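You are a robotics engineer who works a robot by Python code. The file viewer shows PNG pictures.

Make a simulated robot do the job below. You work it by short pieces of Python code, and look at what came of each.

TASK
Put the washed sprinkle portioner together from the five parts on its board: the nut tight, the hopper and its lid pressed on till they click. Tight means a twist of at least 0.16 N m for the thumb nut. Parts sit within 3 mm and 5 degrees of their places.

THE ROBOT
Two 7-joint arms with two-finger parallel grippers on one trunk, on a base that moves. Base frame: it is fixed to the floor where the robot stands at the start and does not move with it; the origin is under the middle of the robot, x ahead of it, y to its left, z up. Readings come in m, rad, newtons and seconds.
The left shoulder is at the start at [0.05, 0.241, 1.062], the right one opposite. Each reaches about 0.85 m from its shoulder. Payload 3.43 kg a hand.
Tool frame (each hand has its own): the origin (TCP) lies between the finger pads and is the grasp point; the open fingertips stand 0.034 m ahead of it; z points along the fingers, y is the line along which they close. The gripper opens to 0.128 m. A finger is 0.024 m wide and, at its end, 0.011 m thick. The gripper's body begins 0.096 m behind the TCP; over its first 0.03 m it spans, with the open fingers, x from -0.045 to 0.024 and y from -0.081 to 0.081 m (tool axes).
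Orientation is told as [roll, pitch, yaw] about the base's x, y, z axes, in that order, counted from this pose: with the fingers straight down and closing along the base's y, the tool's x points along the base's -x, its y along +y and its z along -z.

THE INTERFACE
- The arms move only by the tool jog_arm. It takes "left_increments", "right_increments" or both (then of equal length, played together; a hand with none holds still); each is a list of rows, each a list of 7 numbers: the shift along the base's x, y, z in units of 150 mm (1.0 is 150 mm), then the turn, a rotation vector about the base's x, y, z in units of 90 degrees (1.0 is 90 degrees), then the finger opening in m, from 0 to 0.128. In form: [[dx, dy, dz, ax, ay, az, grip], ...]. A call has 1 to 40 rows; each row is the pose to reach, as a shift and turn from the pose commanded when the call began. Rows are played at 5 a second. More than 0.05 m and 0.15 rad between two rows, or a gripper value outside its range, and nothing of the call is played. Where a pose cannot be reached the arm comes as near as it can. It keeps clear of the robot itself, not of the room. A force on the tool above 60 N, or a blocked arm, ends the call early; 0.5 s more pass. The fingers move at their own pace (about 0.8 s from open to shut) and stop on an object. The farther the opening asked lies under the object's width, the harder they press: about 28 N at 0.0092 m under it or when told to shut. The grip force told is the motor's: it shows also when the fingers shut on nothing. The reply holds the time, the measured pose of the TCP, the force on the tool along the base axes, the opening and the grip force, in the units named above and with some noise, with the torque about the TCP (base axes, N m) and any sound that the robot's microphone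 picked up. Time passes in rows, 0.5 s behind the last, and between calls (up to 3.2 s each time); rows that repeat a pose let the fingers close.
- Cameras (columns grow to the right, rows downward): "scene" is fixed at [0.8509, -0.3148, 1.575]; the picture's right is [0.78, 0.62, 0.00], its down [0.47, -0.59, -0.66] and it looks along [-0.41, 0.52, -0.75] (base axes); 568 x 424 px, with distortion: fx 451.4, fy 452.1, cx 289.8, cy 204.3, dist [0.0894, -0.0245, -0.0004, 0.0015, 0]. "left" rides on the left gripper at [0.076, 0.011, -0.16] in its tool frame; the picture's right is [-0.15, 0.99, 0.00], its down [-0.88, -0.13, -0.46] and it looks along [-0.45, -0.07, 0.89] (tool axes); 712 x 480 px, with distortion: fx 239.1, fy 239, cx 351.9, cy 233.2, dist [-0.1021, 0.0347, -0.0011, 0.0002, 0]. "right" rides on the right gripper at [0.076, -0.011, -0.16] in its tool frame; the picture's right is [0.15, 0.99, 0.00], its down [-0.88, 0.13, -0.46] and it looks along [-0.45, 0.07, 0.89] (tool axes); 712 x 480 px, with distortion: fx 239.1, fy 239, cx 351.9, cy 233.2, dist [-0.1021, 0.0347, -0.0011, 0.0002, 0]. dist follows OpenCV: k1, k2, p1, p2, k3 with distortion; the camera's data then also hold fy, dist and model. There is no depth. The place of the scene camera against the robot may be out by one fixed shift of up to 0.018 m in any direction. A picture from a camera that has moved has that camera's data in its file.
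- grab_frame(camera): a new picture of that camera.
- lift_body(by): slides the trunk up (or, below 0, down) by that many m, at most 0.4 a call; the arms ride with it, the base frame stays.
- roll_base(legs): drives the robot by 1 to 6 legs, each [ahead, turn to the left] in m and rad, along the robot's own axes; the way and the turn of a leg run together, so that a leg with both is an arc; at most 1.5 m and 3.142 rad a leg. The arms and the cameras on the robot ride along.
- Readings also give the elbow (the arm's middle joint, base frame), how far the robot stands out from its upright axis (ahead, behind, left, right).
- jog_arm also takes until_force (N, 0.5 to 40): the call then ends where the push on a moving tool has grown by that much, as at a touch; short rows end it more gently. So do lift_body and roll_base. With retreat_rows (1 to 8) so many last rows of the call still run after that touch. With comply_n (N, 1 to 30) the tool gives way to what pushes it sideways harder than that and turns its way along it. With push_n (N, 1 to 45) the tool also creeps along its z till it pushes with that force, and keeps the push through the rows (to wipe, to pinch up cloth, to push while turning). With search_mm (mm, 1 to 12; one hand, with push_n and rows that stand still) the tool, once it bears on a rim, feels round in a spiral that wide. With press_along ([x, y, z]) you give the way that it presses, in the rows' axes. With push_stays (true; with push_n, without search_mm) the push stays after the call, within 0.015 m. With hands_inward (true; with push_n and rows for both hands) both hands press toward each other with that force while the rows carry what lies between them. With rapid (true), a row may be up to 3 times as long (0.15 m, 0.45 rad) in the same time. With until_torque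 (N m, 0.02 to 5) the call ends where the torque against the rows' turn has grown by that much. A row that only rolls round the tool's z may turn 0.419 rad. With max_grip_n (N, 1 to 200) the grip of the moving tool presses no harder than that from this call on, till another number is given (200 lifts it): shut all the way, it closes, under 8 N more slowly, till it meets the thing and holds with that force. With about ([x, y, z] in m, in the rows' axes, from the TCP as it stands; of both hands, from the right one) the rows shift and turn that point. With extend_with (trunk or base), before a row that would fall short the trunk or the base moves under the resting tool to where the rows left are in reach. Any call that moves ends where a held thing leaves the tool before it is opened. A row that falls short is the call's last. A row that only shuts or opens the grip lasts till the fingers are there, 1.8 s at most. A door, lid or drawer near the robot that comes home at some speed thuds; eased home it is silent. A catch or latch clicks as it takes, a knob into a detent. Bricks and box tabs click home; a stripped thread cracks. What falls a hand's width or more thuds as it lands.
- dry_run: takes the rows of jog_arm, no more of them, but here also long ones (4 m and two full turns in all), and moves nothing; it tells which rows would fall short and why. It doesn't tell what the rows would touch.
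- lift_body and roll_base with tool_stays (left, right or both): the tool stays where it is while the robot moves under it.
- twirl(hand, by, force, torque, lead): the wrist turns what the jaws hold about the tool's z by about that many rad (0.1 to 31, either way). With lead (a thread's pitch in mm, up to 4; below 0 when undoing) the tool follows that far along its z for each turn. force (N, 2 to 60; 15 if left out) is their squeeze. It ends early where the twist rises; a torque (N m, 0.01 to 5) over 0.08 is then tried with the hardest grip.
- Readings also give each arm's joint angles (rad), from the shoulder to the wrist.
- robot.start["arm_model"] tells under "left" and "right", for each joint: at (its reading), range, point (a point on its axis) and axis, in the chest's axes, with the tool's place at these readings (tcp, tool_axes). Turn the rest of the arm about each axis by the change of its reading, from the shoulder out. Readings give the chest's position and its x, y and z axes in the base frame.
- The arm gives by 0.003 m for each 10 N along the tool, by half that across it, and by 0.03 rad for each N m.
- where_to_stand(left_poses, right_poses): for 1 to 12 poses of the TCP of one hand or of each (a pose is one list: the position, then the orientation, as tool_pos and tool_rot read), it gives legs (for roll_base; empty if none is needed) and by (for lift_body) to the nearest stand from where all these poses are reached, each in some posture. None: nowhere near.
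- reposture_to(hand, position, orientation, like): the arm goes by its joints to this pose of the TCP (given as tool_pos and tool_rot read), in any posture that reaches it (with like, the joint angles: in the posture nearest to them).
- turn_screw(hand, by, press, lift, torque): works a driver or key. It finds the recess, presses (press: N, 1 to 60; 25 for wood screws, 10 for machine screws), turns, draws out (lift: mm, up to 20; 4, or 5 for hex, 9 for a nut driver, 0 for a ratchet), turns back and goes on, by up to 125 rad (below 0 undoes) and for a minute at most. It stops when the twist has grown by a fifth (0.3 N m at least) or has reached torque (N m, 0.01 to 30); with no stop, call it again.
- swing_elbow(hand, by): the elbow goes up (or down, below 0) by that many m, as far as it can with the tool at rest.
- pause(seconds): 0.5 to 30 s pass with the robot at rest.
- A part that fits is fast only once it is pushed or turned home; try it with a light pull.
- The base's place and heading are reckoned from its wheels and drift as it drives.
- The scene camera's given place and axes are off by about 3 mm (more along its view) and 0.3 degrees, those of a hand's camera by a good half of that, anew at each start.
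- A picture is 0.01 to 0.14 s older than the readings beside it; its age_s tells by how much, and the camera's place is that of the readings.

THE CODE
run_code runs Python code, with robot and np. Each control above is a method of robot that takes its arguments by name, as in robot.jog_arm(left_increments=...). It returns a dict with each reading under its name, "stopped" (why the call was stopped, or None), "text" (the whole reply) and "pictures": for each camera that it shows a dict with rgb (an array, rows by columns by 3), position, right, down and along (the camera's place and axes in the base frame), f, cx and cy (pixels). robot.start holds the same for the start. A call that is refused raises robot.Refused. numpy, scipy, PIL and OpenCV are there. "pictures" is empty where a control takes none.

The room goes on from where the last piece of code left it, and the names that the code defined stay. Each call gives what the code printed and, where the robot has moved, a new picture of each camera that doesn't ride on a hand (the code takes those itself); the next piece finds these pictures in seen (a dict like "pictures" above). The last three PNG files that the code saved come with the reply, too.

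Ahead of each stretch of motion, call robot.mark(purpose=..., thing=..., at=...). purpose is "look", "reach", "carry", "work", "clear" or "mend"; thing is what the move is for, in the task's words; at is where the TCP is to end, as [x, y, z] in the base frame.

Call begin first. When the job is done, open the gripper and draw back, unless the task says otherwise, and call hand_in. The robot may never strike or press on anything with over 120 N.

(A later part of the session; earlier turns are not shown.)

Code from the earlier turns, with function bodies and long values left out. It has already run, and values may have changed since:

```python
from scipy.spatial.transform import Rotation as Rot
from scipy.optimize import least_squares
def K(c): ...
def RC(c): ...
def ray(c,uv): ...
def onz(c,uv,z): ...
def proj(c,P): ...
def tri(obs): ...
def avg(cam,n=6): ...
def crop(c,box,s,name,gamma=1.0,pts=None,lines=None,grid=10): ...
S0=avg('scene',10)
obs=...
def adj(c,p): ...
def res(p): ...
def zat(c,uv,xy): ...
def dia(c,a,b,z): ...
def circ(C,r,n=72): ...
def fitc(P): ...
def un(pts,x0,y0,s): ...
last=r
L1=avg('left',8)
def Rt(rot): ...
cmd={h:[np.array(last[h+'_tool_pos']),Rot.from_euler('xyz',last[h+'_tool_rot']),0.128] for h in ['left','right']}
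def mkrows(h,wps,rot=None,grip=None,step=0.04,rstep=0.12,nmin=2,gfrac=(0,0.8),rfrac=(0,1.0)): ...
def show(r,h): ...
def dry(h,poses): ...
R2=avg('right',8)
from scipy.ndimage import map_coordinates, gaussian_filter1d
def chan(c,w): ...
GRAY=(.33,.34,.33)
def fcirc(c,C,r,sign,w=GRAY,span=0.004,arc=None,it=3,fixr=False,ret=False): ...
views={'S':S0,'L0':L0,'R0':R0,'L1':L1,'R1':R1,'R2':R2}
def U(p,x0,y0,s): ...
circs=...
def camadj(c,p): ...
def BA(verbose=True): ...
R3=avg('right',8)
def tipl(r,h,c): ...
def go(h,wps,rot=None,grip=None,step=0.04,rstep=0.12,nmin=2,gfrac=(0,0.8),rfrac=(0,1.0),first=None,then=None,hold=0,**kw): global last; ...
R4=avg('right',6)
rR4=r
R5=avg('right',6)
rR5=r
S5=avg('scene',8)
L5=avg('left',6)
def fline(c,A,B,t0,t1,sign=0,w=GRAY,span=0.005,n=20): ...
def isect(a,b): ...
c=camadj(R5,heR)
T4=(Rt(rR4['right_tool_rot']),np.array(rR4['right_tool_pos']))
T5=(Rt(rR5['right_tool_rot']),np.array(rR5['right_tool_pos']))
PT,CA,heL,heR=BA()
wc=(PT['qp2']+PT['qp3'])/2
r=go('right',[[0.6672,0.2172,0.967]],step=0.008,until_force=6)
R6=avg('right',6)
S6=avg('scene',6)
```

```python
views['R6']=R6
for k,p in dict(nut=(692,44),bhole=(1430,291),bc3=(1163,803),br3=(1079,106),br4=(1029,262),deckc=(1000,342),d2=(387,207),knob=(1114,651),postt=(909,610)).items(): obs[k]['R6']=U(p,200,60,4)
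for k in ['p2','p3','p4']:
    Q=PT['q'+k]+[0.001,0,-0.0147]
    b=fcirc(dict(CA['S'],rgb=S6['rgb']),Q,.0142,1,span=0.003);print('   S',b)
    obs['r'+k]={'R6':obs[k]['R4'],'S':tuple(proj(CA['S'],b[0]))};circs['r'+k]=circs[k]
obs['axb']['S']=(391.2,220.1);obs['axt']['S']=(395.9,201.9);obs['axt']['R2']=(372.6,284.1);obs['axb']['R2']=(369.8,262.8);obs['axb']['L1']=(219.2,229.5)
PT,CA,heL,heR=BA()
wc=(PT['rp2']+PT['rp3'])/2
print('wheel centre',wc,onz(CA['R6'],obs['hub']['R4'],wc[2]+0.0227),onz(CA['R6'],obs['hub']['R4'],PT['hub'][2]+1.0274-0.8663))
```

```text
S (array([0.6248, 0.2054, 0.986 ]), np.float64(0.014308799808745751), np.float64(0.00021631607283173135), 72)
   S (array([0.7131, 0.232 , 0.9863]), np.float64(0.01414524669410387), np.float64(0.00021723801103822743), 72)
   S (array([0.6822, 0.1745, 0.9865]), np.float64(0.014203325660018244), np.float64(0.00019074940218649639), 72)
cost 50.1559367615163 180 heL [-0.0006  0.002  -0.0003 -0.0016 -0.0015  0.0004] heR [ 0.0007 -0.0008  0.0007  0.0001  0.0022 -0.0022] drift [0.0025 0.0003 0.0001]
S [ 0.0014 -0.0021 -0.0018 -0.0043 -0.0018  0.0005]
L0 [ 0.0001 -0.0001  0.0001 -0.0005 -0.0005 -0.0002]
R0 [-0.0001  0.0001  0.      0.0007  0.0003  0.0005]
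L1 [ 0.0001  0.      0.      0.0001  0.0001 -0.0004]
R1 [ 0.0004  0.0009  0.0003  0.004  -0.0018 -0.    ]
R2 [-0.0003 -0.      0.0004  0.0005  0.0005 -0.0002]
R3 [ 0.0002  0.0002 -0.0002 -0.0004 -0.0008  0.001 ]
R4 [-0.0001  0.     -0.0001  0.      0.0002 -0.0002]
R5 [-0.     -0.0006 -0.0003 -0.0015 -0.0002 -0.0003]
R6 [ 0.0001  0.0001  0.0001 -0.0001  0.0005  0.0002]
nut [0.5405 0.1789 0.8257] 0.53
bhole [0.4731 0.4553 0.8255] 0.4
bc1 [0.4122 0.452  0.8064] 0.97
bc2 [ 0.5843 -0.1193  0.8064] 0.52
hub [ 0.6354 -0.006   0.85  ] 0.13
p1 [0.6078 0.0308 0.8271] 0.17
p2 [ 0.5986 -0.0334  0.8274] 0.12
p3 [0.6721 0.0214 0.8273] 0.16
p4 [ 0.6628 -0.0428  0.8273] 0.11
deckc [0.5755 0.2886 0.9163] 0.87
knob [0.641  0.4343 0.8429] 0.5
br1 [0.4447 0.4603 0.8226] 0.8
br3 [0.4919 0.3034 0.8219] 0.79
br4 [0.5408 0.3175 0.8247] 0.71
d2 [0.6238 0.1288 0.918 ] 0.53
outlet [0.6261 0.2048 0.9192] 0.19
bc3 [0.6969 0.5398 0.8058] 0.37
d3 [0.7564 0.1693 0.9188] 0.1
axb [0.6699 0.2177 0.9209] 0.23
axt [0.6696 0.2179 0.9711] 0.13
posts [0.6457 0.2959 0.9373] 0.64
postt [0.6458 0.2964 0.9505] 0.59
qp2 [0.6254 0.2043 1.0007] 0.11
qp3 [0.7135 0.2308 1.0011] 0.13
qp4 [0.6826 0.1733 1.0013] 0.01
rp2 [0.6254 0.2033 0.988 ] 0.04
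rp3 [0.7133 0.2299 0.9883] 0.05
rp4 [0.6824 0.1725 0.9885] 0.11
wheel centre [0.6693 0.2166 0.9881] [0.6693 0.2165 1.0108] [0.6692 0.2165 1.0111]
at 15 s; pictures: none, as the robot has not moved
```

```python
def rel(h,d,n=1,rv=(0,0,0),grip=None,hold=0,**kw):
    global last
    g=cmd[h][2] if grip is None else grip
    d=np.array(d,float);rv=np.array(rv,float)
    rows=[[*map(float,d*i/n/0.15),*map(float,rv*i/n/(np.pi/2)),g] for i in range(1,n+1)];rows+=[rows[-1]]*hold
    r=robot.jog_arm(**{h+'_increments':rows},**kw);last=r
    cmd[h]=[cmd[h][0]+d,Rot.from_rotvec(rv)*cmd[h][1],g]
    if r['stopped'] or 'push_n' in kw or 'comply_n' in kw: cmd[h][0]=np.array(r[h+'_tool_pos'])
    show(r,h);return r
r=rel('right',[0.0003,0.0013,0])
r=rel('right',[0,0,0],hold=2,push_n=8,search_mm=4)
```

```text
t 15.8 stopped: None
   tool_pos [0.6676, 0.2173, 1.0298]
   tool_rot [-0.006, -0.004, 0.342]
   contact_force [-0.4, -0.1, -2.9]
   torque [0.0, 0.0, 0.0]
   grip_width 0.0294
   gripper_force 27.8
   joint angles [1.899, 0.18, -1.787, 1.333, -1.225, 1.504, -2.025]
   elbow [0.6125, -0.0785, 1.2786]
  > right joints allow a turn about the tool's z of: [5.411, -0.873]
  > chest position: [0.1947, 0.0641, 1.183]
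t 22.3 stopped: stopped in row 3 (right hand): it sank and bears again, or is held from two sides; the commanded pose is now the measured one
   tool_pos [0.6683, 0.2182, 0.9762]
   tool_rot [-0.004, -0.016, 0.341]
   contact_force [0.2, 0.9, -0.5]
   torque [-0.01, 0.08, -0.02]
   grip_width 0.0294
   gripper_force 28.0
   joint angles [1.817, 0.183, -1.827, 1.367, -1.304, 1.417, -1.998]
   elbow [0.6174, -0.0787, 1.2537]
  > right joints allow a turn about the tool's z of: [5.411, -0.873]
  > the right tool went since the first touch: [0.0016, 0.0013, -0.0516]
  > chest position: [0.1945, 0.064, 1.183]
  > stopped in row 3 (right hand): it sank and bears again, or is held from two sides; the commanded pose is now the measured one
at 22 s; pictures: scene
```

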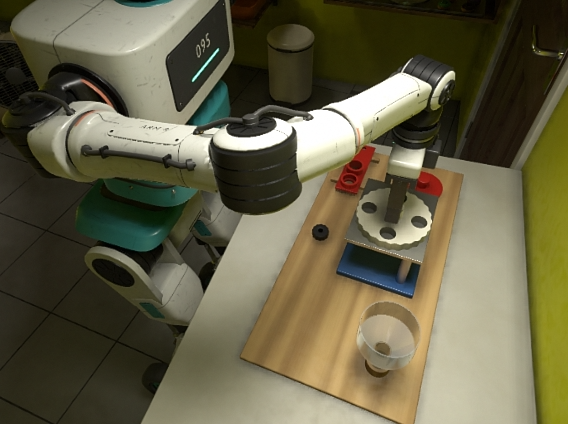

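```python
R7=avg('right',6);rR7=r
crop(R7,(240,90,500,300),5,'a.png',0.7,grid=20,pts=proj(camadj(R7,heR),[PT[k] for k in ['axt','postt','posts','d2','deckc','outlet']]))
robot.mark(purpose='clear',thing='metering wheel',at=[0.565,0.02,1.05])
cmd['right'][1]=Rot.from_euler('xyz',r['right_tool_rot'])
r=go('right',[[0.666,0.214,1.03],[0.635,0.15,1.06],[0.565,0.02,1.05]],rot=[0,0,0.5],first=0.056,rfrac=(0.2,1))
R8=avg('right',6);rR8=r;S8=avg('scene',8)
crop(S8,(330,140,470,280),7,'b.png',0.8)
AM=robot.start['arm_model']
def fk(h,q,rd=None):
    rd=rd or last
    m=AM[h];R=np.eye(3);t=np.zeros(3);pts=[]
    for i in range(7):
        p=np.array(m['point'][i]);pts.append(R@p+t)
        Q=Rot.from_rotvec(np.array(m['axis'][i])*(q[i]-m['at'][i])).as_matrix()
        t=R@(p-Q@p)+t;R=R@Q
    Cx=np.array(rd['chest axes']).T;cp=np.array(rd['chest position'])
    return Cx@(R@np.array(m['tcp'])+t)+cp,Cx@R@np.array(m['tool_axes']).T,np.array(pts)@Cx.T+cp
def ik(h,p,rot,q0,w=0.01):
    rg=np.array(AM[h]['range']);Rg=Rt(rot)
    def f(q):
        P,R,_=fk(h,q);return np.r_[(P-p)*5,Rot.from_matrix(R@Rg.T).as_rotvec(),w*(q-q0)]
    s=least_squares(f,np.clip(q0,rg[:,0]+.01,rg[:,1]-.01),bounds=(rg[:,0],rg[:,1]));return s.x,np.linalg.norm(s.fun[:6])
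print(fk('right',r['right_joint angles'])[0],fk('left',r['left_joint angles'])[0],r['left_tool_pos'],r['left_tool_rot'])
rng=np.random.default_rng(0);rg=np.array(AM['left']['range'])
for i in range(14):
    q,e=ik('left',np.array([.497,.377,1.05]),[0,0,-1.28],rng.uniform(rg[:,0],rg[:,1]))
    if e<.01: print(q.round(2),fk('left',q)[2][3].round(3))
```

```text
t 25.3 stopped: None
   tool_pos [0.5653, 0.0191, 1.0507]
   tool_rot [-0.002, -0.001, 0.499]
   contact_force [-0.1, -0.3, -0.4]
   torque [0.02, -0.02, 0.05]
   grip_width 0.0565
   gripper_force 0.2
   joint angles [2.068, 0.836, -1.73, 2.211, -1.18, 1.55, -1.946]
   elbow [0.5798, -0.2793, 1.2852]
  > right joints allow a turn about the tool's z of: [5.236, -1.047]
  > chest position: [0.1946, 0.0645, 1.1804]
[0.5656 0.019  1.0486] [0.4301 0.5015 1.2696] [0.4309, 0.5021, 1.272] [0.0, 0.001, 0.35]
[ 2.65  0.48 -2.57  2.01 -0.76  1.06  2.32] [0.25  0.485 1.419]
[-0.86  2.38  1.07  2.01 -1.11  1.4   2.59] [0.263 0.561 1.327]
[ 1.43  0.75 -1.04  2.01 -1.48  2.01  2.76] [0.313 0.577 1.157]
[ 1.44  0.76 -1.05  2.01  1.67 -2.   -0.38] [0.312 0.577 1.159]
[-0.57  2.57  0.69  2.01 -0.87  1.15  2.41] [0.251 0.51  1.397]
[-0.72  2.45  0.9   2.01 -1.01  1.29  2.52] [0.257 0.543 1.359]
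at 25 s; pictures: scene, a.png, b.png
```

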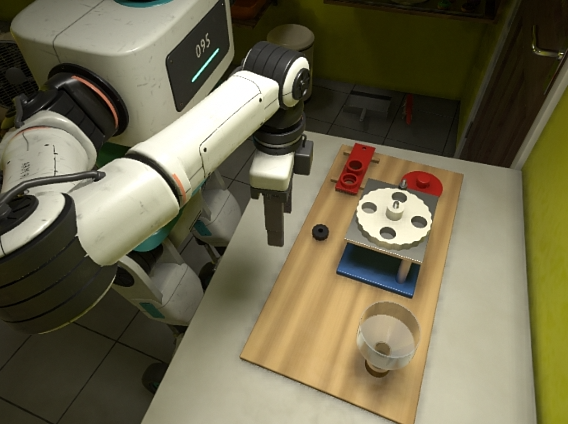

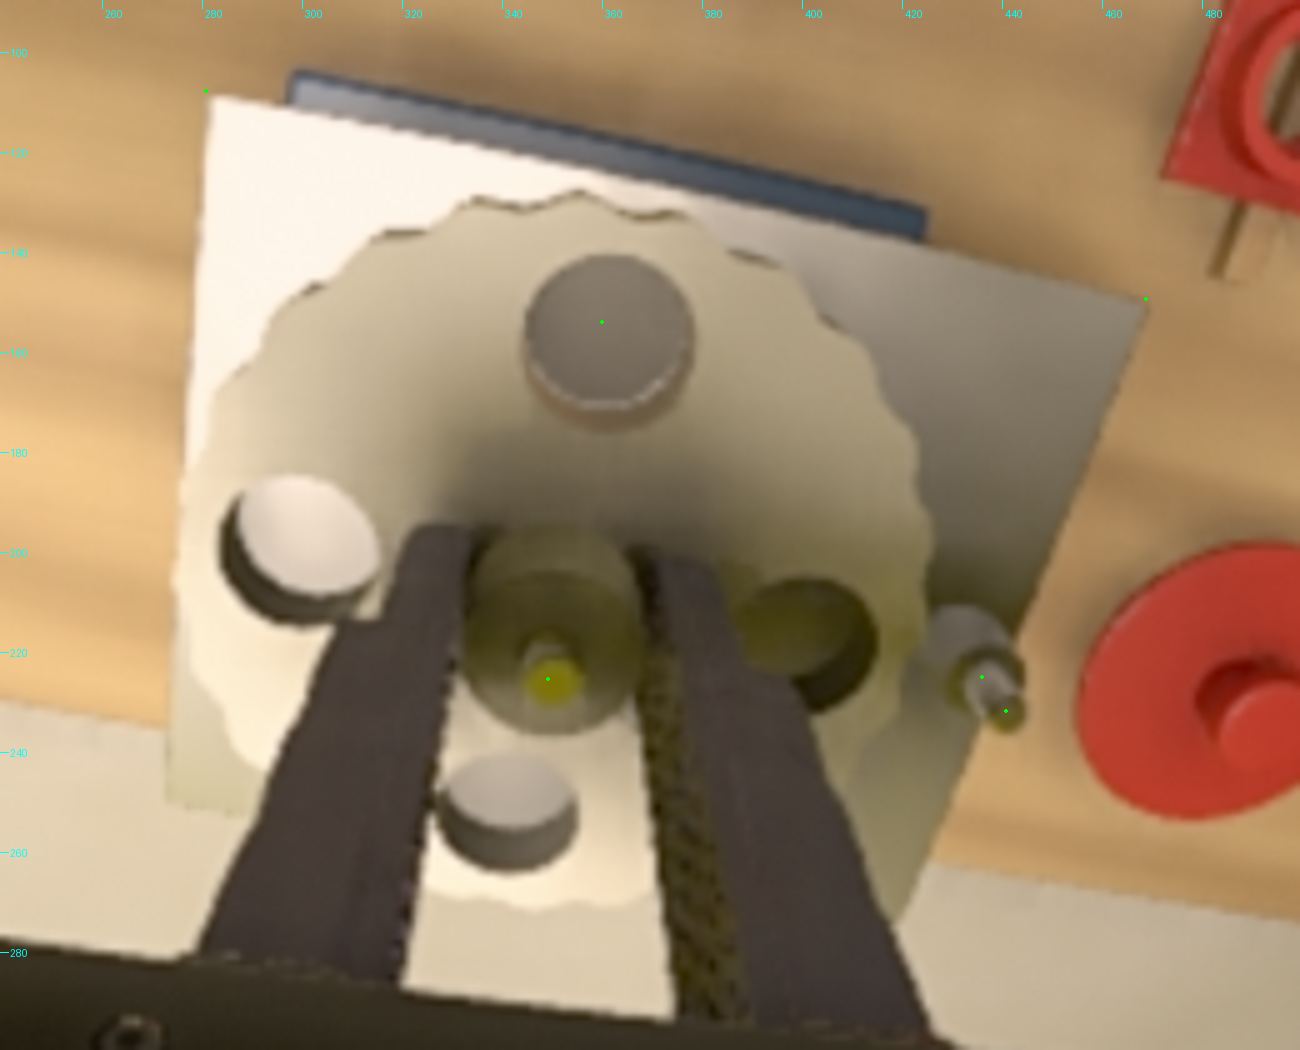

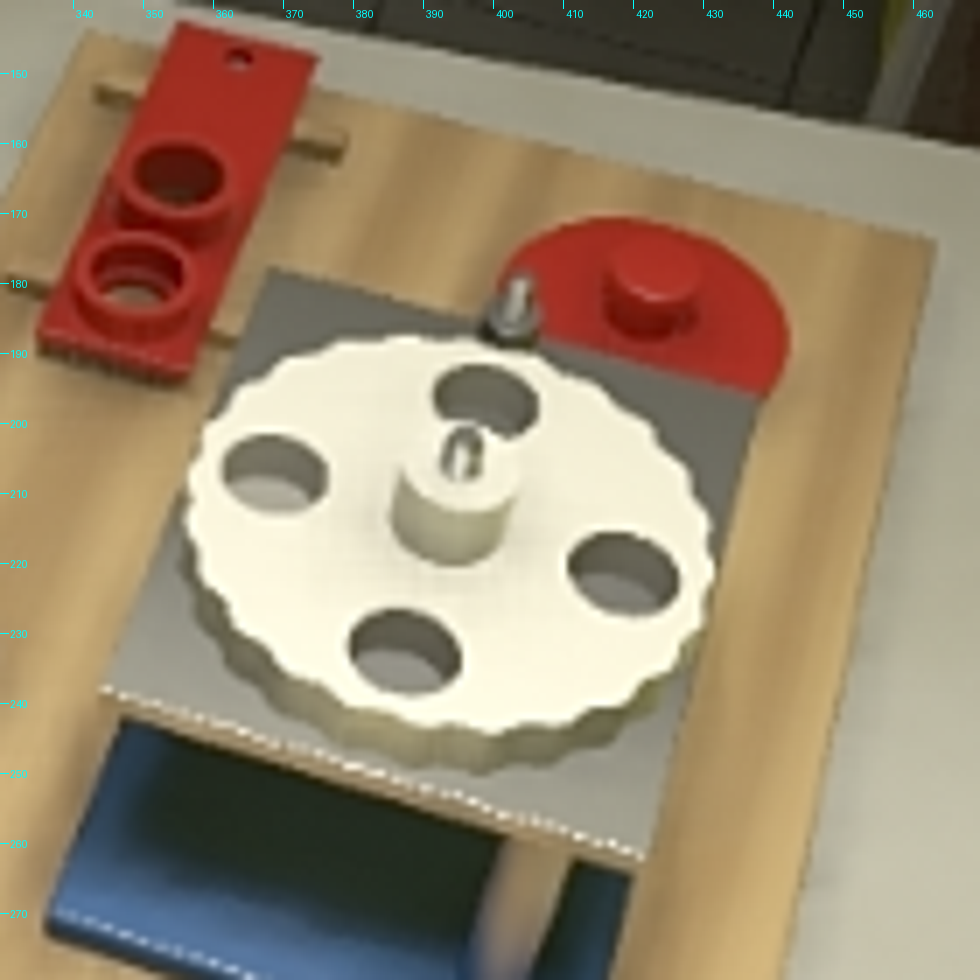

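```python
q0=np.array(last['left_joint angles'])
qg,e=ik('left',np.array([.497,.377,1.02]),[0,0,-1.28],np.array([1.85,0.6,-1.6,2.0,1.9,-1.55,-0.45]));print(qg,e)
for t in np.linspace(0,1,11):
    P,R,pts=fk('left',q0+(qg-q0)*t);print(round(t,1),P,R[:,2].round(2),pts[3])
for p in [[.497,.377,.862],[.67,.218,1.03],[.67,.218,.98],[.641,.434,.86],[.683,.174,1.13]]:
    q,e=ik('left',np.array(p),[0,0,-1.28],qg);print(q.round(2),round(e,4),fk('left',q)[2][3])
views['R7']=R7
for k,p in dict(axt=(554,682),postt=(1007,713),posts=(987,681),d2=(209,94),deckc=(1150,302),d3=(166,806),br4=(1160,179)).items(): obs[k]['R7']=U(p,240,90,5)
RED=(1,-.5,-.5)
for k,C0,rr in [('ring1',[.4965,.377,.841],.0155),('ring2',[.5095,.333,.835],.016)]:
    obs[k]={}
    for v in ['S','L0','L1','R2','R5','R6']:
        C,r_,e,n=fcirc(CA[v],C0,rr,1,w=(1,0,0),span=0.003);print(k,v,C,round(r_,4),round(e,5),n);obs[k][v]=tuple(proj(CA[v],C))
PT,CA,heL,heR=BA()
crop(R5,(440,70,570,165),10,'a.png',0.8,lines=[proj(CA['R5'],circ(PT[k],rr)) for k,rr in [('ring1',.0155),('ring1',.02),('ring2',.016),('ring2',.02),('bhole',.004)]])
crop(S0,(325,135,385,200),16,'b.png',0.8,lines=[proj(CA['S'],circ(PT[k],rr)) for k,rr in [('ring1',.0155),('ring1',.02),('ring2',.016),('ring2',.02),('bhole',.004)]])
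crop(R3,(520,265,660,350),10,'c.png',0.7)
```

```text
[ 1.8651  0.848  -1.6611  2.0409  1.8033 -1.6001 -0.4431] 2.9414283052487837e-05
0.0 [0.4301 0.5015 1.2696] [-0.  0. -1.] [0.1451 0.5155 1.4113]
0.1 [0.3871 0.5592 1.2531] [ 0.08 -0.05 -1.  ] [0.0903 0.5348 1.3815]
0.2 [0.3552 0.5952 1.2167] [ 0.14 -0.12 -0.98] [0.0515 0.5531 1.3386]
0.3 [0.3438 0.6085 1.1686] [ 0.19 -0.21 -0.96] [0.0329 0.5706 1.2889]
0.4 [0.3546 0.5999 1.1197] [ 0.21 -0.31 -0.93] [0.0355 0.587  1.2397]
0.5 [0.3823 0.5723 1.0792] [ 0.19 -0.38 -0.9 ] [0.058  0.6015 1.1984]
0.6 [0.4176 0.5305 1.0517] [ 0.15 -0.43 -0.89] [0.0965 0.6123 1.171 ]
0.7 [0.4508 0.4814 1.0362] [ 0.09 -0.42 -0.91] [0.1448 0.6179 1.1616]
0.8 [0.4755 0.4336 1.0283] [ 0.03 -0.34 -0.94] [0.1963 0.6164 1.1716]
0.9 [0.49   0.3961 1.0234] [-0.   -0.2  -0.98] [0.2439 0.6063 1.1998]
1.0 [0.497 0.377 1.02 ] [-0.  0. -1.] [0.2818 0.5865 1.2427]
[ 1.57  0.83 -1.85  2.03  1.44 -1.32 -0.4 ] 0.0001 [0.2959 0.5868 1.1751]
[ 1.81  0.07 -1.65  1.2   1.81 -1.6  -0.51] 0.0003 [0.4421 0.4138 1.2517]
[ 1.73  0.08 -1.69  1.24  1.75 -1.52 -0.49] 0.0002 [0.4457 0.4181 1.2263]
[ 1.54  0.54 -1.8   1.33  1.6  -1.33 -0.85] 0.0002 [0.3679 0.5375 1.1676]
[ 1.96 -0.14 -1.57  0.85  1.9  -1.78 -0.6 ] 0.0005 [0.4446 0.3439 1.297 ]
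ring1 S [0.4971 0.3765 0.841 ] 0.0151 0.00025 72
ring1 L0 [0.4972 0.378  0.841 ] 0.0142 0.00027 72
ring1 L1 [0.4967 0.3765 0.841 ] 0.014 0.00023 72
ring1 R2 [0.4966 0.3786 0.841 ] 0.015 0.00027 72
ring1 R5 [0.4964 0.378  0.841 ] 0.0151 0.00012 72
ring1 R6 [0.4963 0.3778 0.841 ] 0.015 0.00014 72
ring2 S [0.5091 0.3345 0.835 ] 0.015 0.00031 72
ring2 L0 [0.5123 0.3339 0.835 ] 0.0144 0.00019 72
ring2 L1 [0.5117 0.3309 0.835 ] 0.0137 0.00055 72
ring2 R2 [0.5098 0.3358 0.835 ] 0.0151 0.00027 72
ring2 R5 [0.5091 0.3349 0.835 ] 0.0153 0.00013 72
ring2 R6 [0.5091 0.3346 0.835 ] 0.0153 9e-05 72
cost 57.097543885690406 212 heL [-0.0006  0.0021 -0.0004 -0.0017 -0.0015  0.0004] heR [ 0.0005 -0.0007  0.0008  0.      0.0024 -0.0022] drift [0.0025 0.0002 0.0001]
S [ 0.002  -0.0029 -0.002  -0.0033 -0.0017  0.0006]
L0 [ 0.0001 -0.0001  0.0001 -0.0005 -0.0005 -0.0002]
R0 [-0.0001  0.0001  0.      0.0009  0.0002  0.0005]
L1 [ 0.0001  0.0002  0.0001  0.0002 -0.     -0.0004]
R1 [ 0.0004  0.001   0.0004  0.0041 -0.0019 -0.    ]
R2 [-0.0003  0.0001  0.0004  0.0006  0.0002 -0.0001]
R3 [ 0.0003  0.0002 -0.0002 -0.0004 -0.0009  0.001 ]
R4 [-0.0001  0.0001 -0.0001  0.      0.0002 -0.0002]
R5 [-0.     -0.0005 -0.0003 -0.0014 -0.0004 -0.0003]
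R6 [0.0001 0.0002 0.0001 0.0001 0.0003 0.0001]
R7 [-0.0001 -0.0003 -0.0001 -0.0003  0.0007 -0.0002]
nut [0.5408 0.1789 0.8256] 0.56
bhole [0.4733 0.4555 0.8254] 0.29
bc1 [0.4124 0.4522 0.8063] 0.96
bc2 [ 0.5846 -0.1194  0.8061] 0.53
hub [ 0.6357 -0.006   0.8498] 0.14
p1 [0.6081 0.0308 0.8269] 0.16
p2 [ 0.5989 -0.0334  0.8271] 0.12
p3 [0.6725 0.0214 0.8271] 0.16
p4 [ 0.6632 -0.0428  0.8271] 0.1
deckc [0.5757 0.2887 0.9165] 0.92
knob [0.6412 0.4343 0.843 ] 0.43
br1 [0.4449 0.4604 0.8227] 0.79
br3 [0.4922 0.3035 0.8217] 0.89
br4 [0.5413 0.3176 0.8241] 0.83
d2 [0.6241 0.1289 0.9179] 0.57
outlet [0.6264 0.2049 0.919 ] 0.17
bc3 [0.6972 0.54   0.8058] 0.39
d3 [0.7573 0.1698 0.919 ] 0.6
axb [0.6702 0.2178 0.9208] 0.22
axt [0.6698 0.2184 0.9705] 0.2
posts [0.646  0.2967 0.9369] 0.59
postt [0.6461 0.2963 0.9504] 0.49
qp2 [0.6257 0.2043 1.0007] 0.11
qp3 [0.7138 0.2308 1.0011] 0.1
qp4 [0.6829 0.1734 1.0012] 0.02
rp2 [0.6257 0.2033 0.988 ] 0.05
rp3 [0.7136 0.2299 0.9882] 0.07
rp4 [0.6827 0.1725 0.9885] 0.12
ring1 [0.4969 0.3775 0.8418] 0.47
ring2 [0.5104 0.333  0.8388] 0.53
at 25 s; pictures: a.png, b.png, c.png
```

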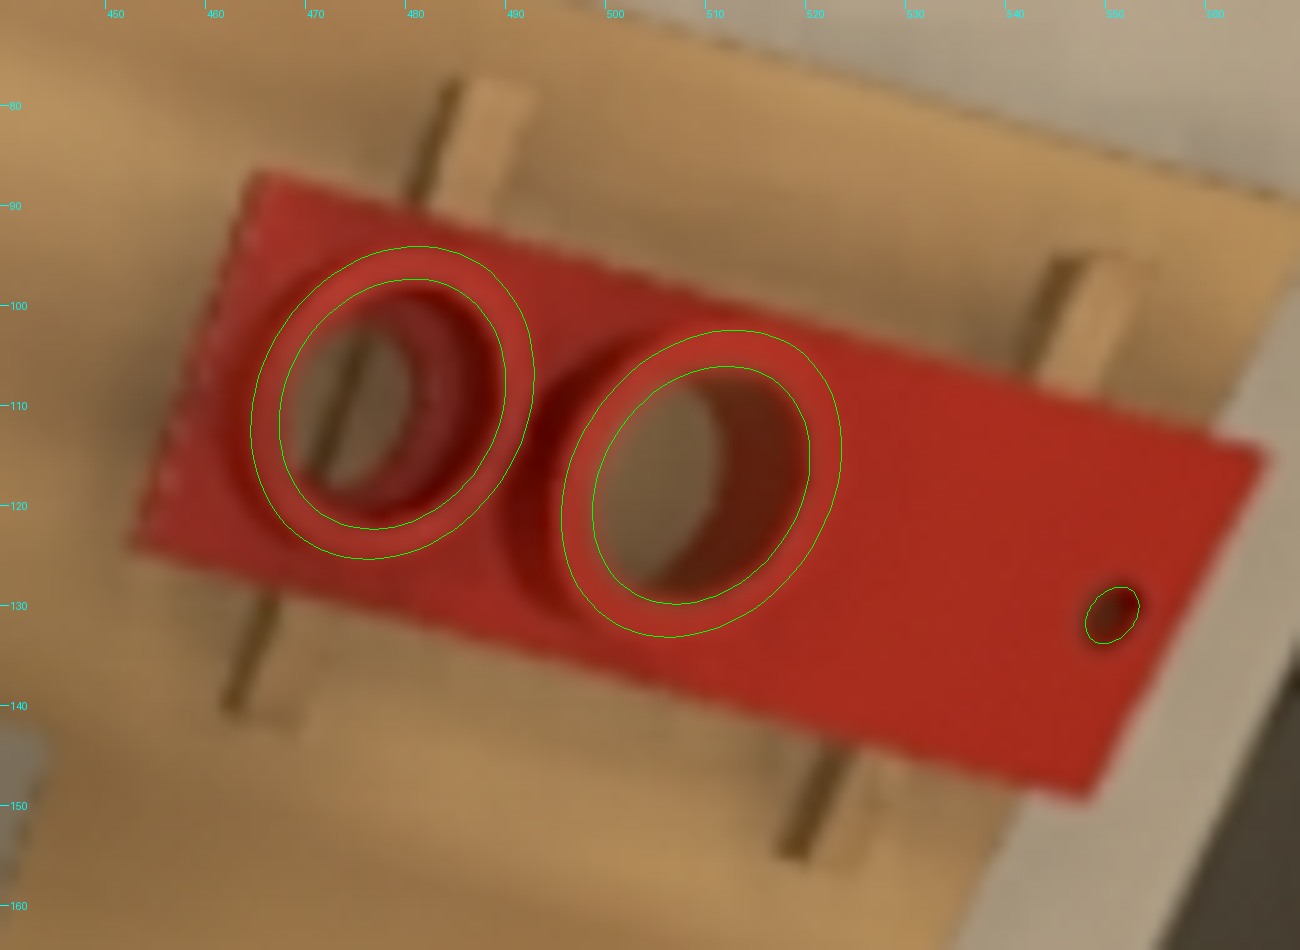

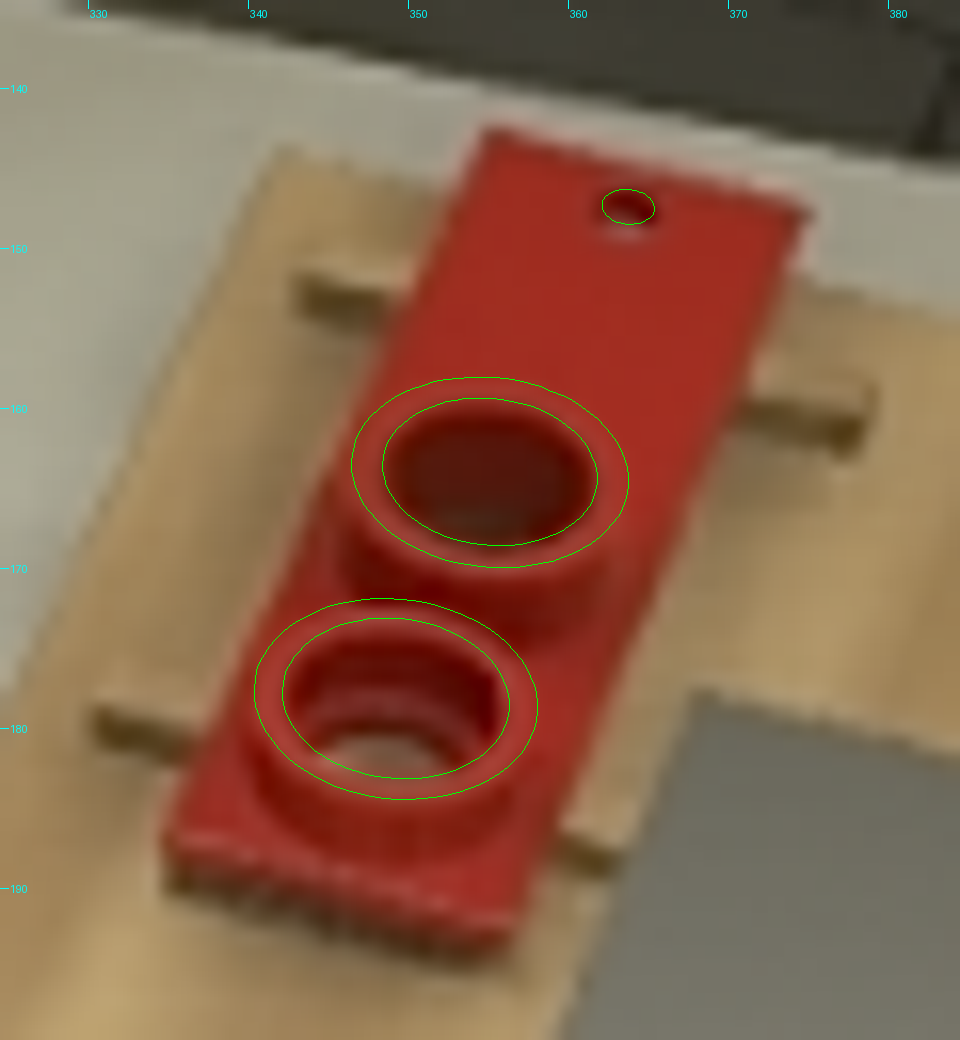

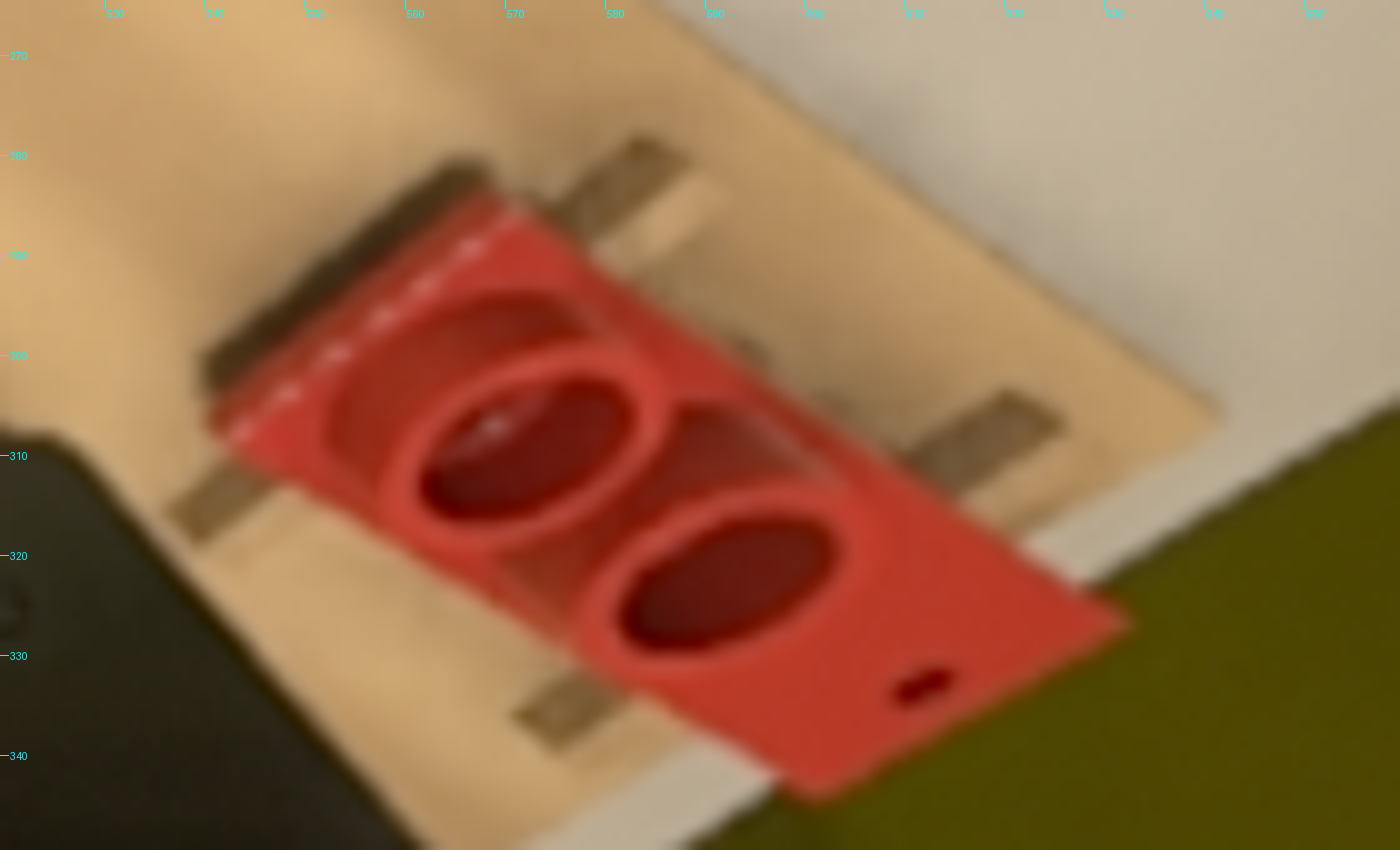

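```python
robot.mark(purpose='reach',thing='red bridge',at=[0.497,0.3775,0.861])
qg,e=ik('left',np.array([.497,.3775,0.99]),[0,0,-1.277],qg)
r=robot.reposture_to(hand='left',position=[0.497,0.3775,0.99],orientation=[0,0,-1.277],like=[float(x) for x in qg]);last=r;show(r,'left')
cmd['left']=[np.array([0.497,0.3775,0.99]),Rot.from_euler('xyz',[0,0,-1.277]),0.128]
L9=avg('left',8);rL9=r
c=camadj(L9,heL)
crop(L9,(230,80,630,330),3,'a.png',0.8,grid=20,pts=proj(c,[PT[k] for k in ['axt','postt','d2','deckc','ring1','ring2','bhole','nut','bc1','bc3','knob']]),lines=tipl(r,'left',c))
```

```text
t 29.9 stopped: None
   tool_pos [0.4964, 0.3781, 0.99]
   tool_rot [-0.003, 0.002, -1.275]
   contact_force [0.3, -0.5, 0.2]
   torque [-0.03, -0.03, -0.03]
   grip_width 0.1282
   gripper_force 0.0
   joint angles [1.756, 0.855, -1.641, 2.059, 1.712, -1.58, -0.426]
   elbow [0.2871, 0.588, 1.2246]
  > chest position: [0.1948, 0.0642, 1.1824]
at 30 s; pictures: scene, a.png
```

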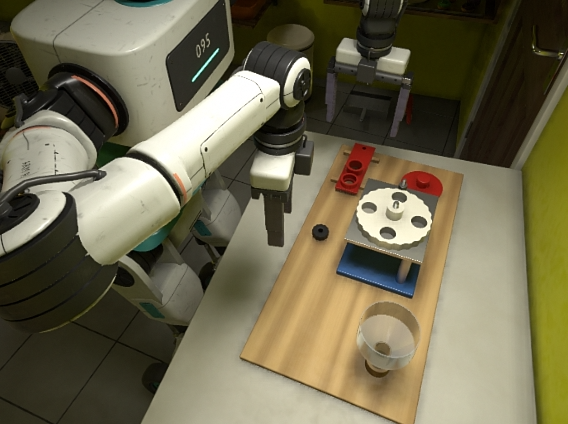

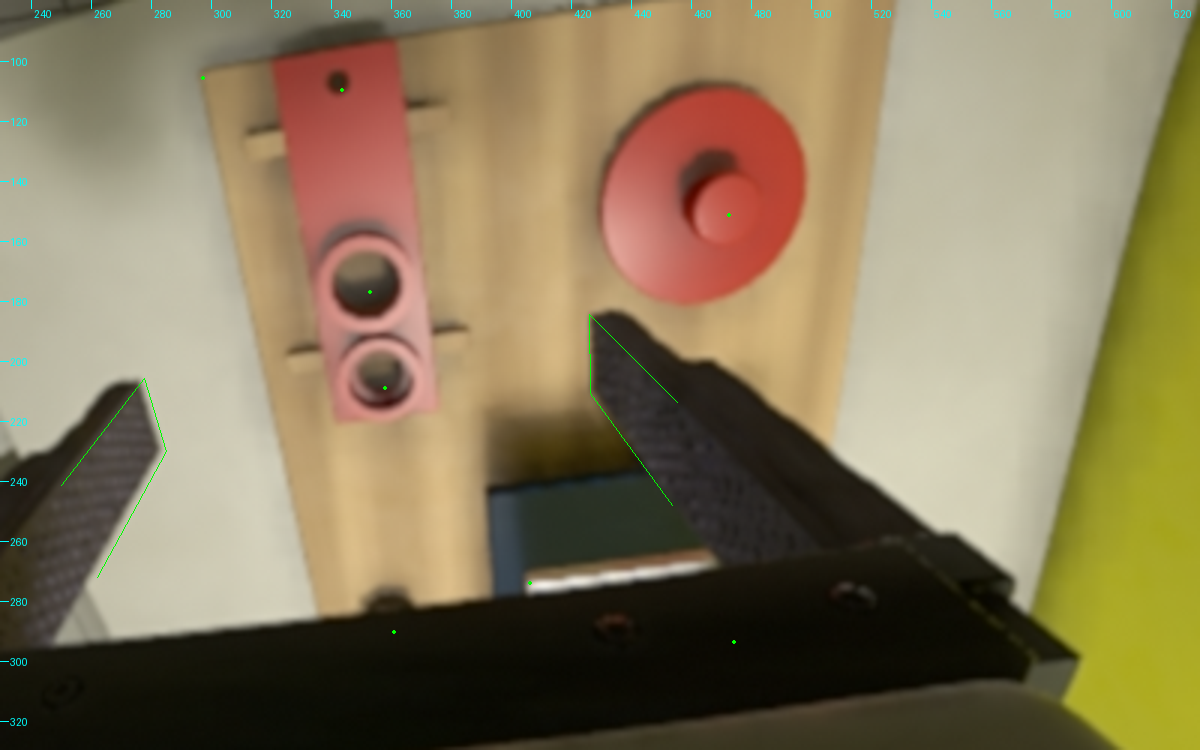

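```python
heL2=heL+np.array([0.0008,0,0,0,0,0])
c=camadj(L9,heL2)
A=fcirc(c,onz(c,U((365,283),230,80,3),.8418),.0152,1,w=(1,0,0),span=.003);print(A)
B=fcirc(c,onz(c,U((381,378),230,80,3),.8385),.0152,1,w=(1,0,0),span=.003);print(B)
H=fcirc(c,onz(c,U((338,83),230,80,3),.8245),.004,1,w=(1,0,0),span=.002);print(H)
print(np.linalg.norm((A[0]-H[0])[:2]),np.linalg.norm((A[0]-B[0])[:2]),np.arctan2(*(A[0]-H[0])[1::-1]))
print('knob',onz(c,U((726,208),230,80,3),.843))
crop(L9,(260,170,450,260),7,'a.png',0.8,lines=tipl(r,'left',c))
```

```text
(array([0.4957, 0.3803, 0.8418]), np.float64(0.014947517676124757), np.float64(0.00011197839735541896), 72)
(array([0.5087, 0.3363, 0.8385]), np.float64(0.014744864312954346), np.float64(0.0004207126489180922), 72)
(array([0.4723, 0.458 , 0.8245]), np.float64(0.004204590704386538), np.float64(0.00010683194591472756), 72)
0.08120430860148259 0.04585190316640639 -1.278641403376736
knob [0.6397 0.4367 0.843 ]
at 30 s; pictures: a.png
```

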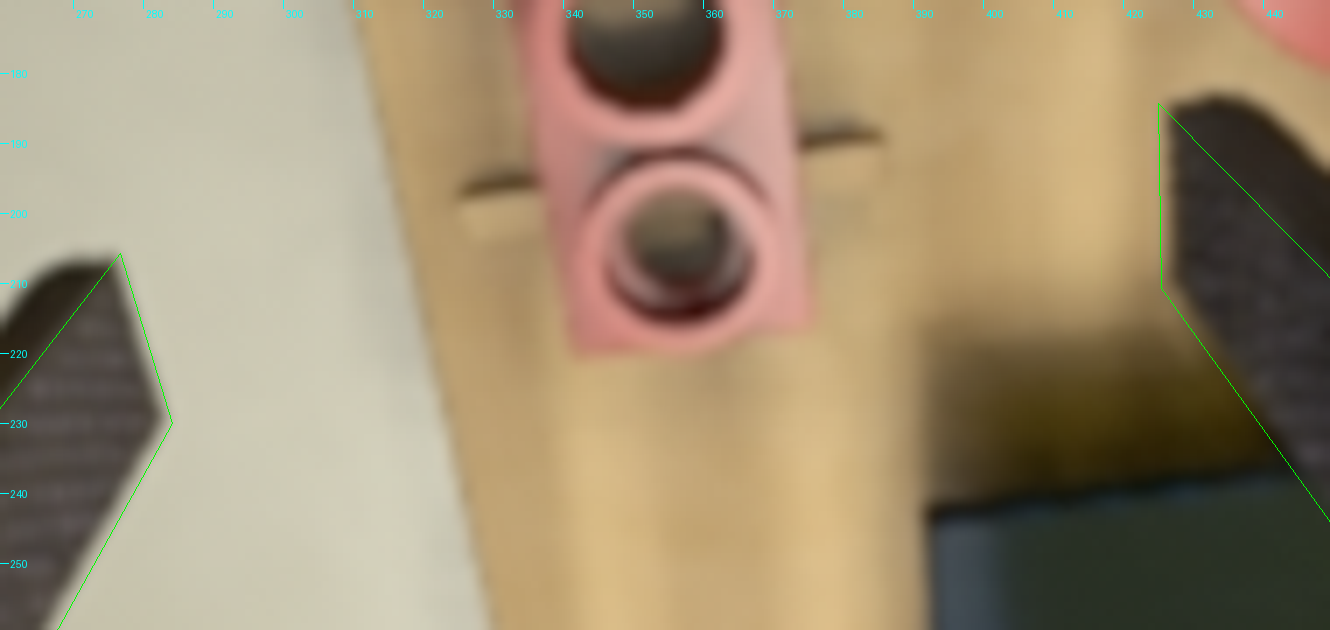

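```python
r=go('left',[[0.4962,0.3795,0.8615]],rot=[0,0,-1.278],grip=0.058,step=0.03,then=0.0)
L10=avg('left',8);rL10=r;S10=avg('scene',6)
c=camadj(L10,heL2)
A2=fcirc(c,A[0],.0152,1,w=(1,0,0),span=.003);print(A2)
B2=fcirc(c,B[0],.0152,1,w=(1,0,0),span=.002);print(B2)
H2=fcirc(c,H[0],.004,1,w=(1,0,0),span=.003);print(H2)
print(np.linalg.norm((A2[0]-H2[0])[:2]),np.linalg.norm((A2[0]-B2[0])[:2]),np.arctan2(*(A2[0]-H2[0])[1::-1]))
crop(L10,(260,70,450,300),5,'a.png',0.8,lines=[proj(c,circ(x[0],x[1])) for x in (A2,B2,H2)])
crop(S10,(320,120,400,210),10,'b.png',0.8)
```

```text
t 32.6 stopped: None
   tool_pos [0.4973, 0.3796, 0.861]
   tool_rot [0.002, 0.0, -1.278]
   contact_force [0.0, 0.0, -0.5]
   torque [0.02, 0.0, -0.01]
   grip_width 0.0393
   gripper_force 27.8
   joint angles [1.52, 0.841, -1.805, 2.033, 1.414, -1.342, -0.412]
   elbow [0.2891, 0.5891, 1.168]
  > left joints allow a turn about the tool's z of: [2.618, -3.491]
  > chest position: [0.1948, 0.0642, 1.1826]
(array([0.4982, 0.3787, 0.8418]), np.float64(0.01519255860711573), np.float64(9.486831877843736e-05), 72)
(array([0.5113, 0.335 , 0.8385]), np.float64(0.014858834704010457), np.float64(0.0001634963384082415), 72)
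(array([0.4748, 0.4564, 0.8245]), np.float64(0.004386161945474405), np.float64(5.5282886611206575e-05), 72)
0.08118134919594377 0.04558361183591222 -1.2795944540165713
at 33 s; pictures: scene, a.png, b.png
```

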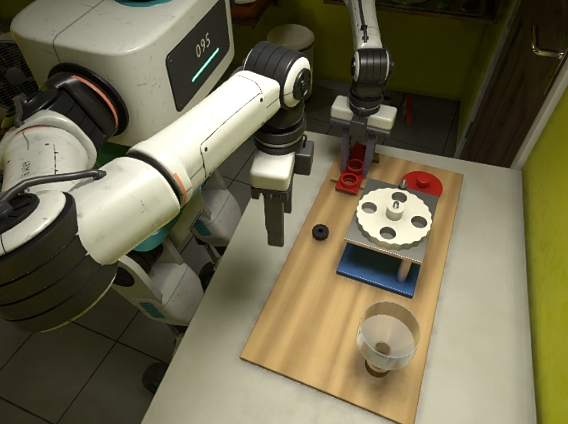

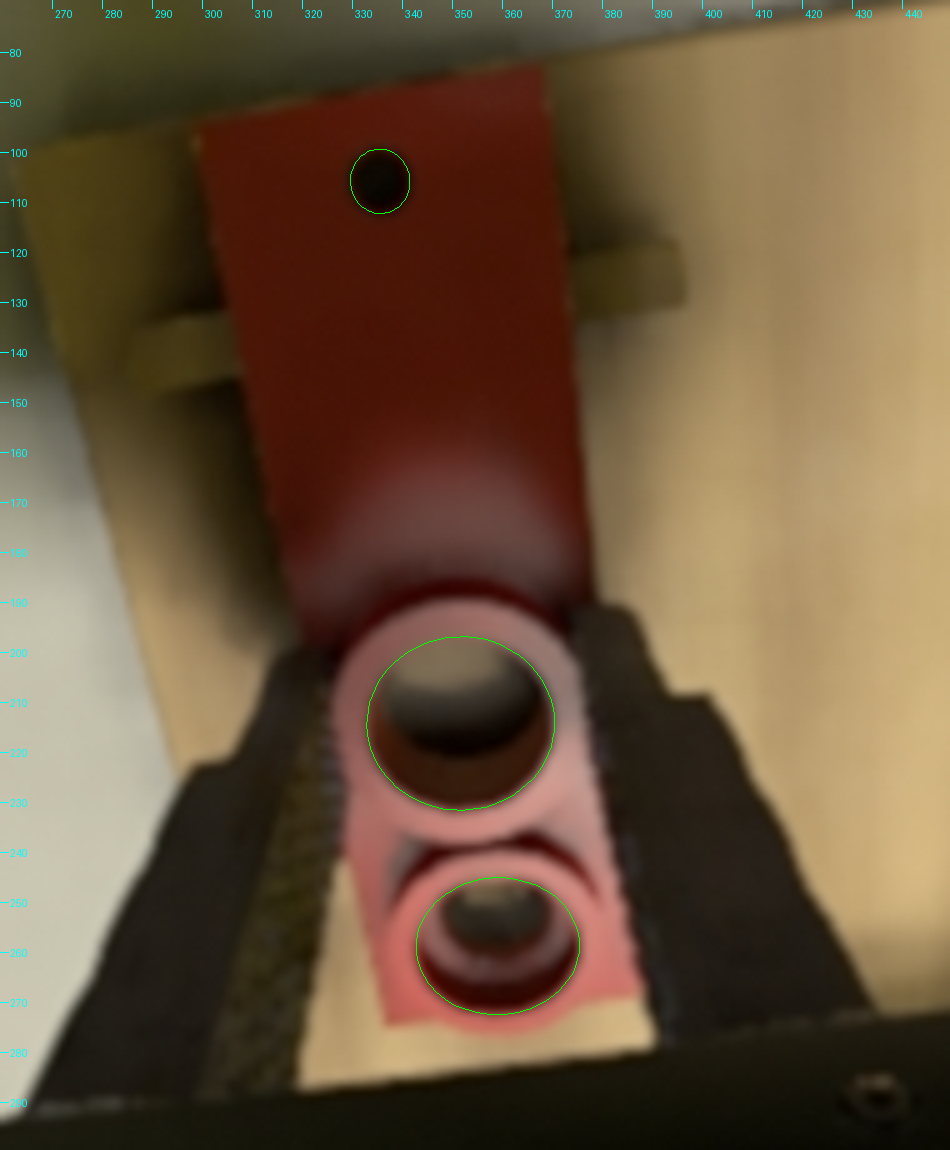

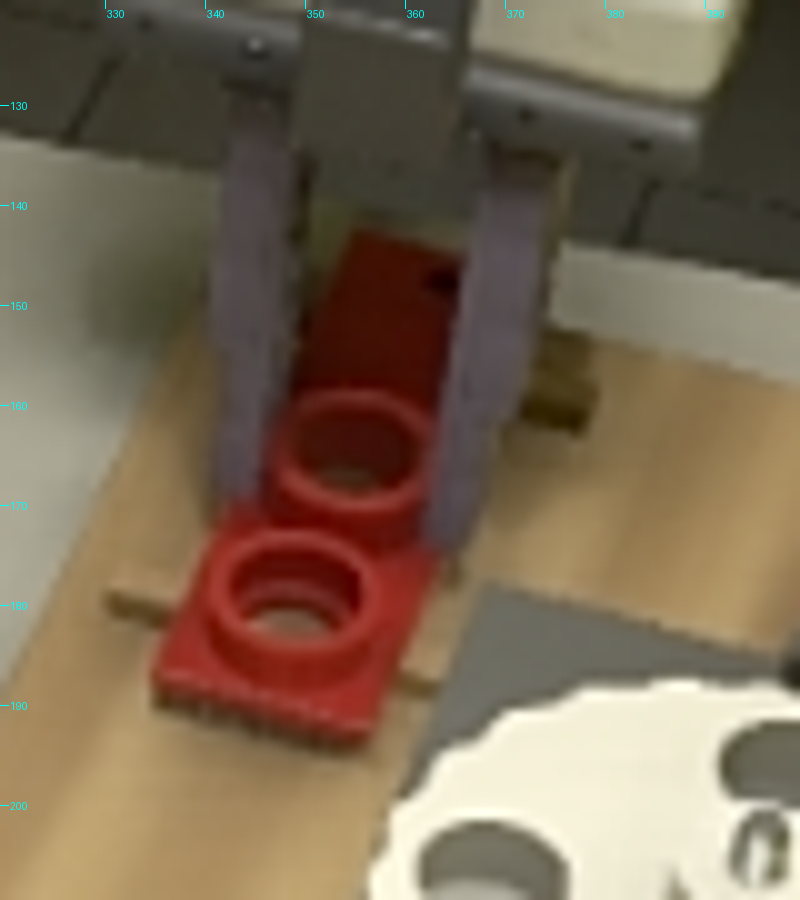

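```python
robot.mark(purpose='carry',thing='red bridge onto the wheel hub and post',at=[0.670,0.220,0.979])
r=go('left',[[0.497,0.379,0.95],[0.525,0.355,1.02],[0.60,0.285,1.045],[0.664,0.2255,1.033],[0.670,0.220,1.009]],rot=[0.001,0,-1.276])
L11=avg('left',8);rL11=r;S11=avg('scene',8);R11=avg('right',6)
c=camadj(L11,heL2)
crop(L11,(240,60,480,300),5,'a.png',0.8,pts=proj(c,[PT[k] for k in ['axt','postt','d2','deckc','d3']]))
crop(S11,(340,140,450,260),10,'b.png',0.8)
crop(R11,(400,150,712,350),4,'c.png',0.8,grid=20)
```

```text
t 35.8 stopped: None
   tool_pos [0.6721, 0.2209, 1.0098]
   tool_rot [0.001, -0.002, -1.278]
   contact_force [0.4, -0.7, -1.7]
   torque [-0.04, 0.01, -0.02]
   grip_width 0.0393
   gripper_force 28.3
   joint angles [1.745, 0.082, -1.63, 1.222, 1.749, -1.587, -0.492]
   elbow [0.4443, 0.4214, 1.2356]
  > left joints allow a turn about the tool's z of: [2.443, -3.491]
  > chest position: [0.195, 0.0643, 1.1826]
at 36 s; pictures: scene, a.png, b.png, c.png
```

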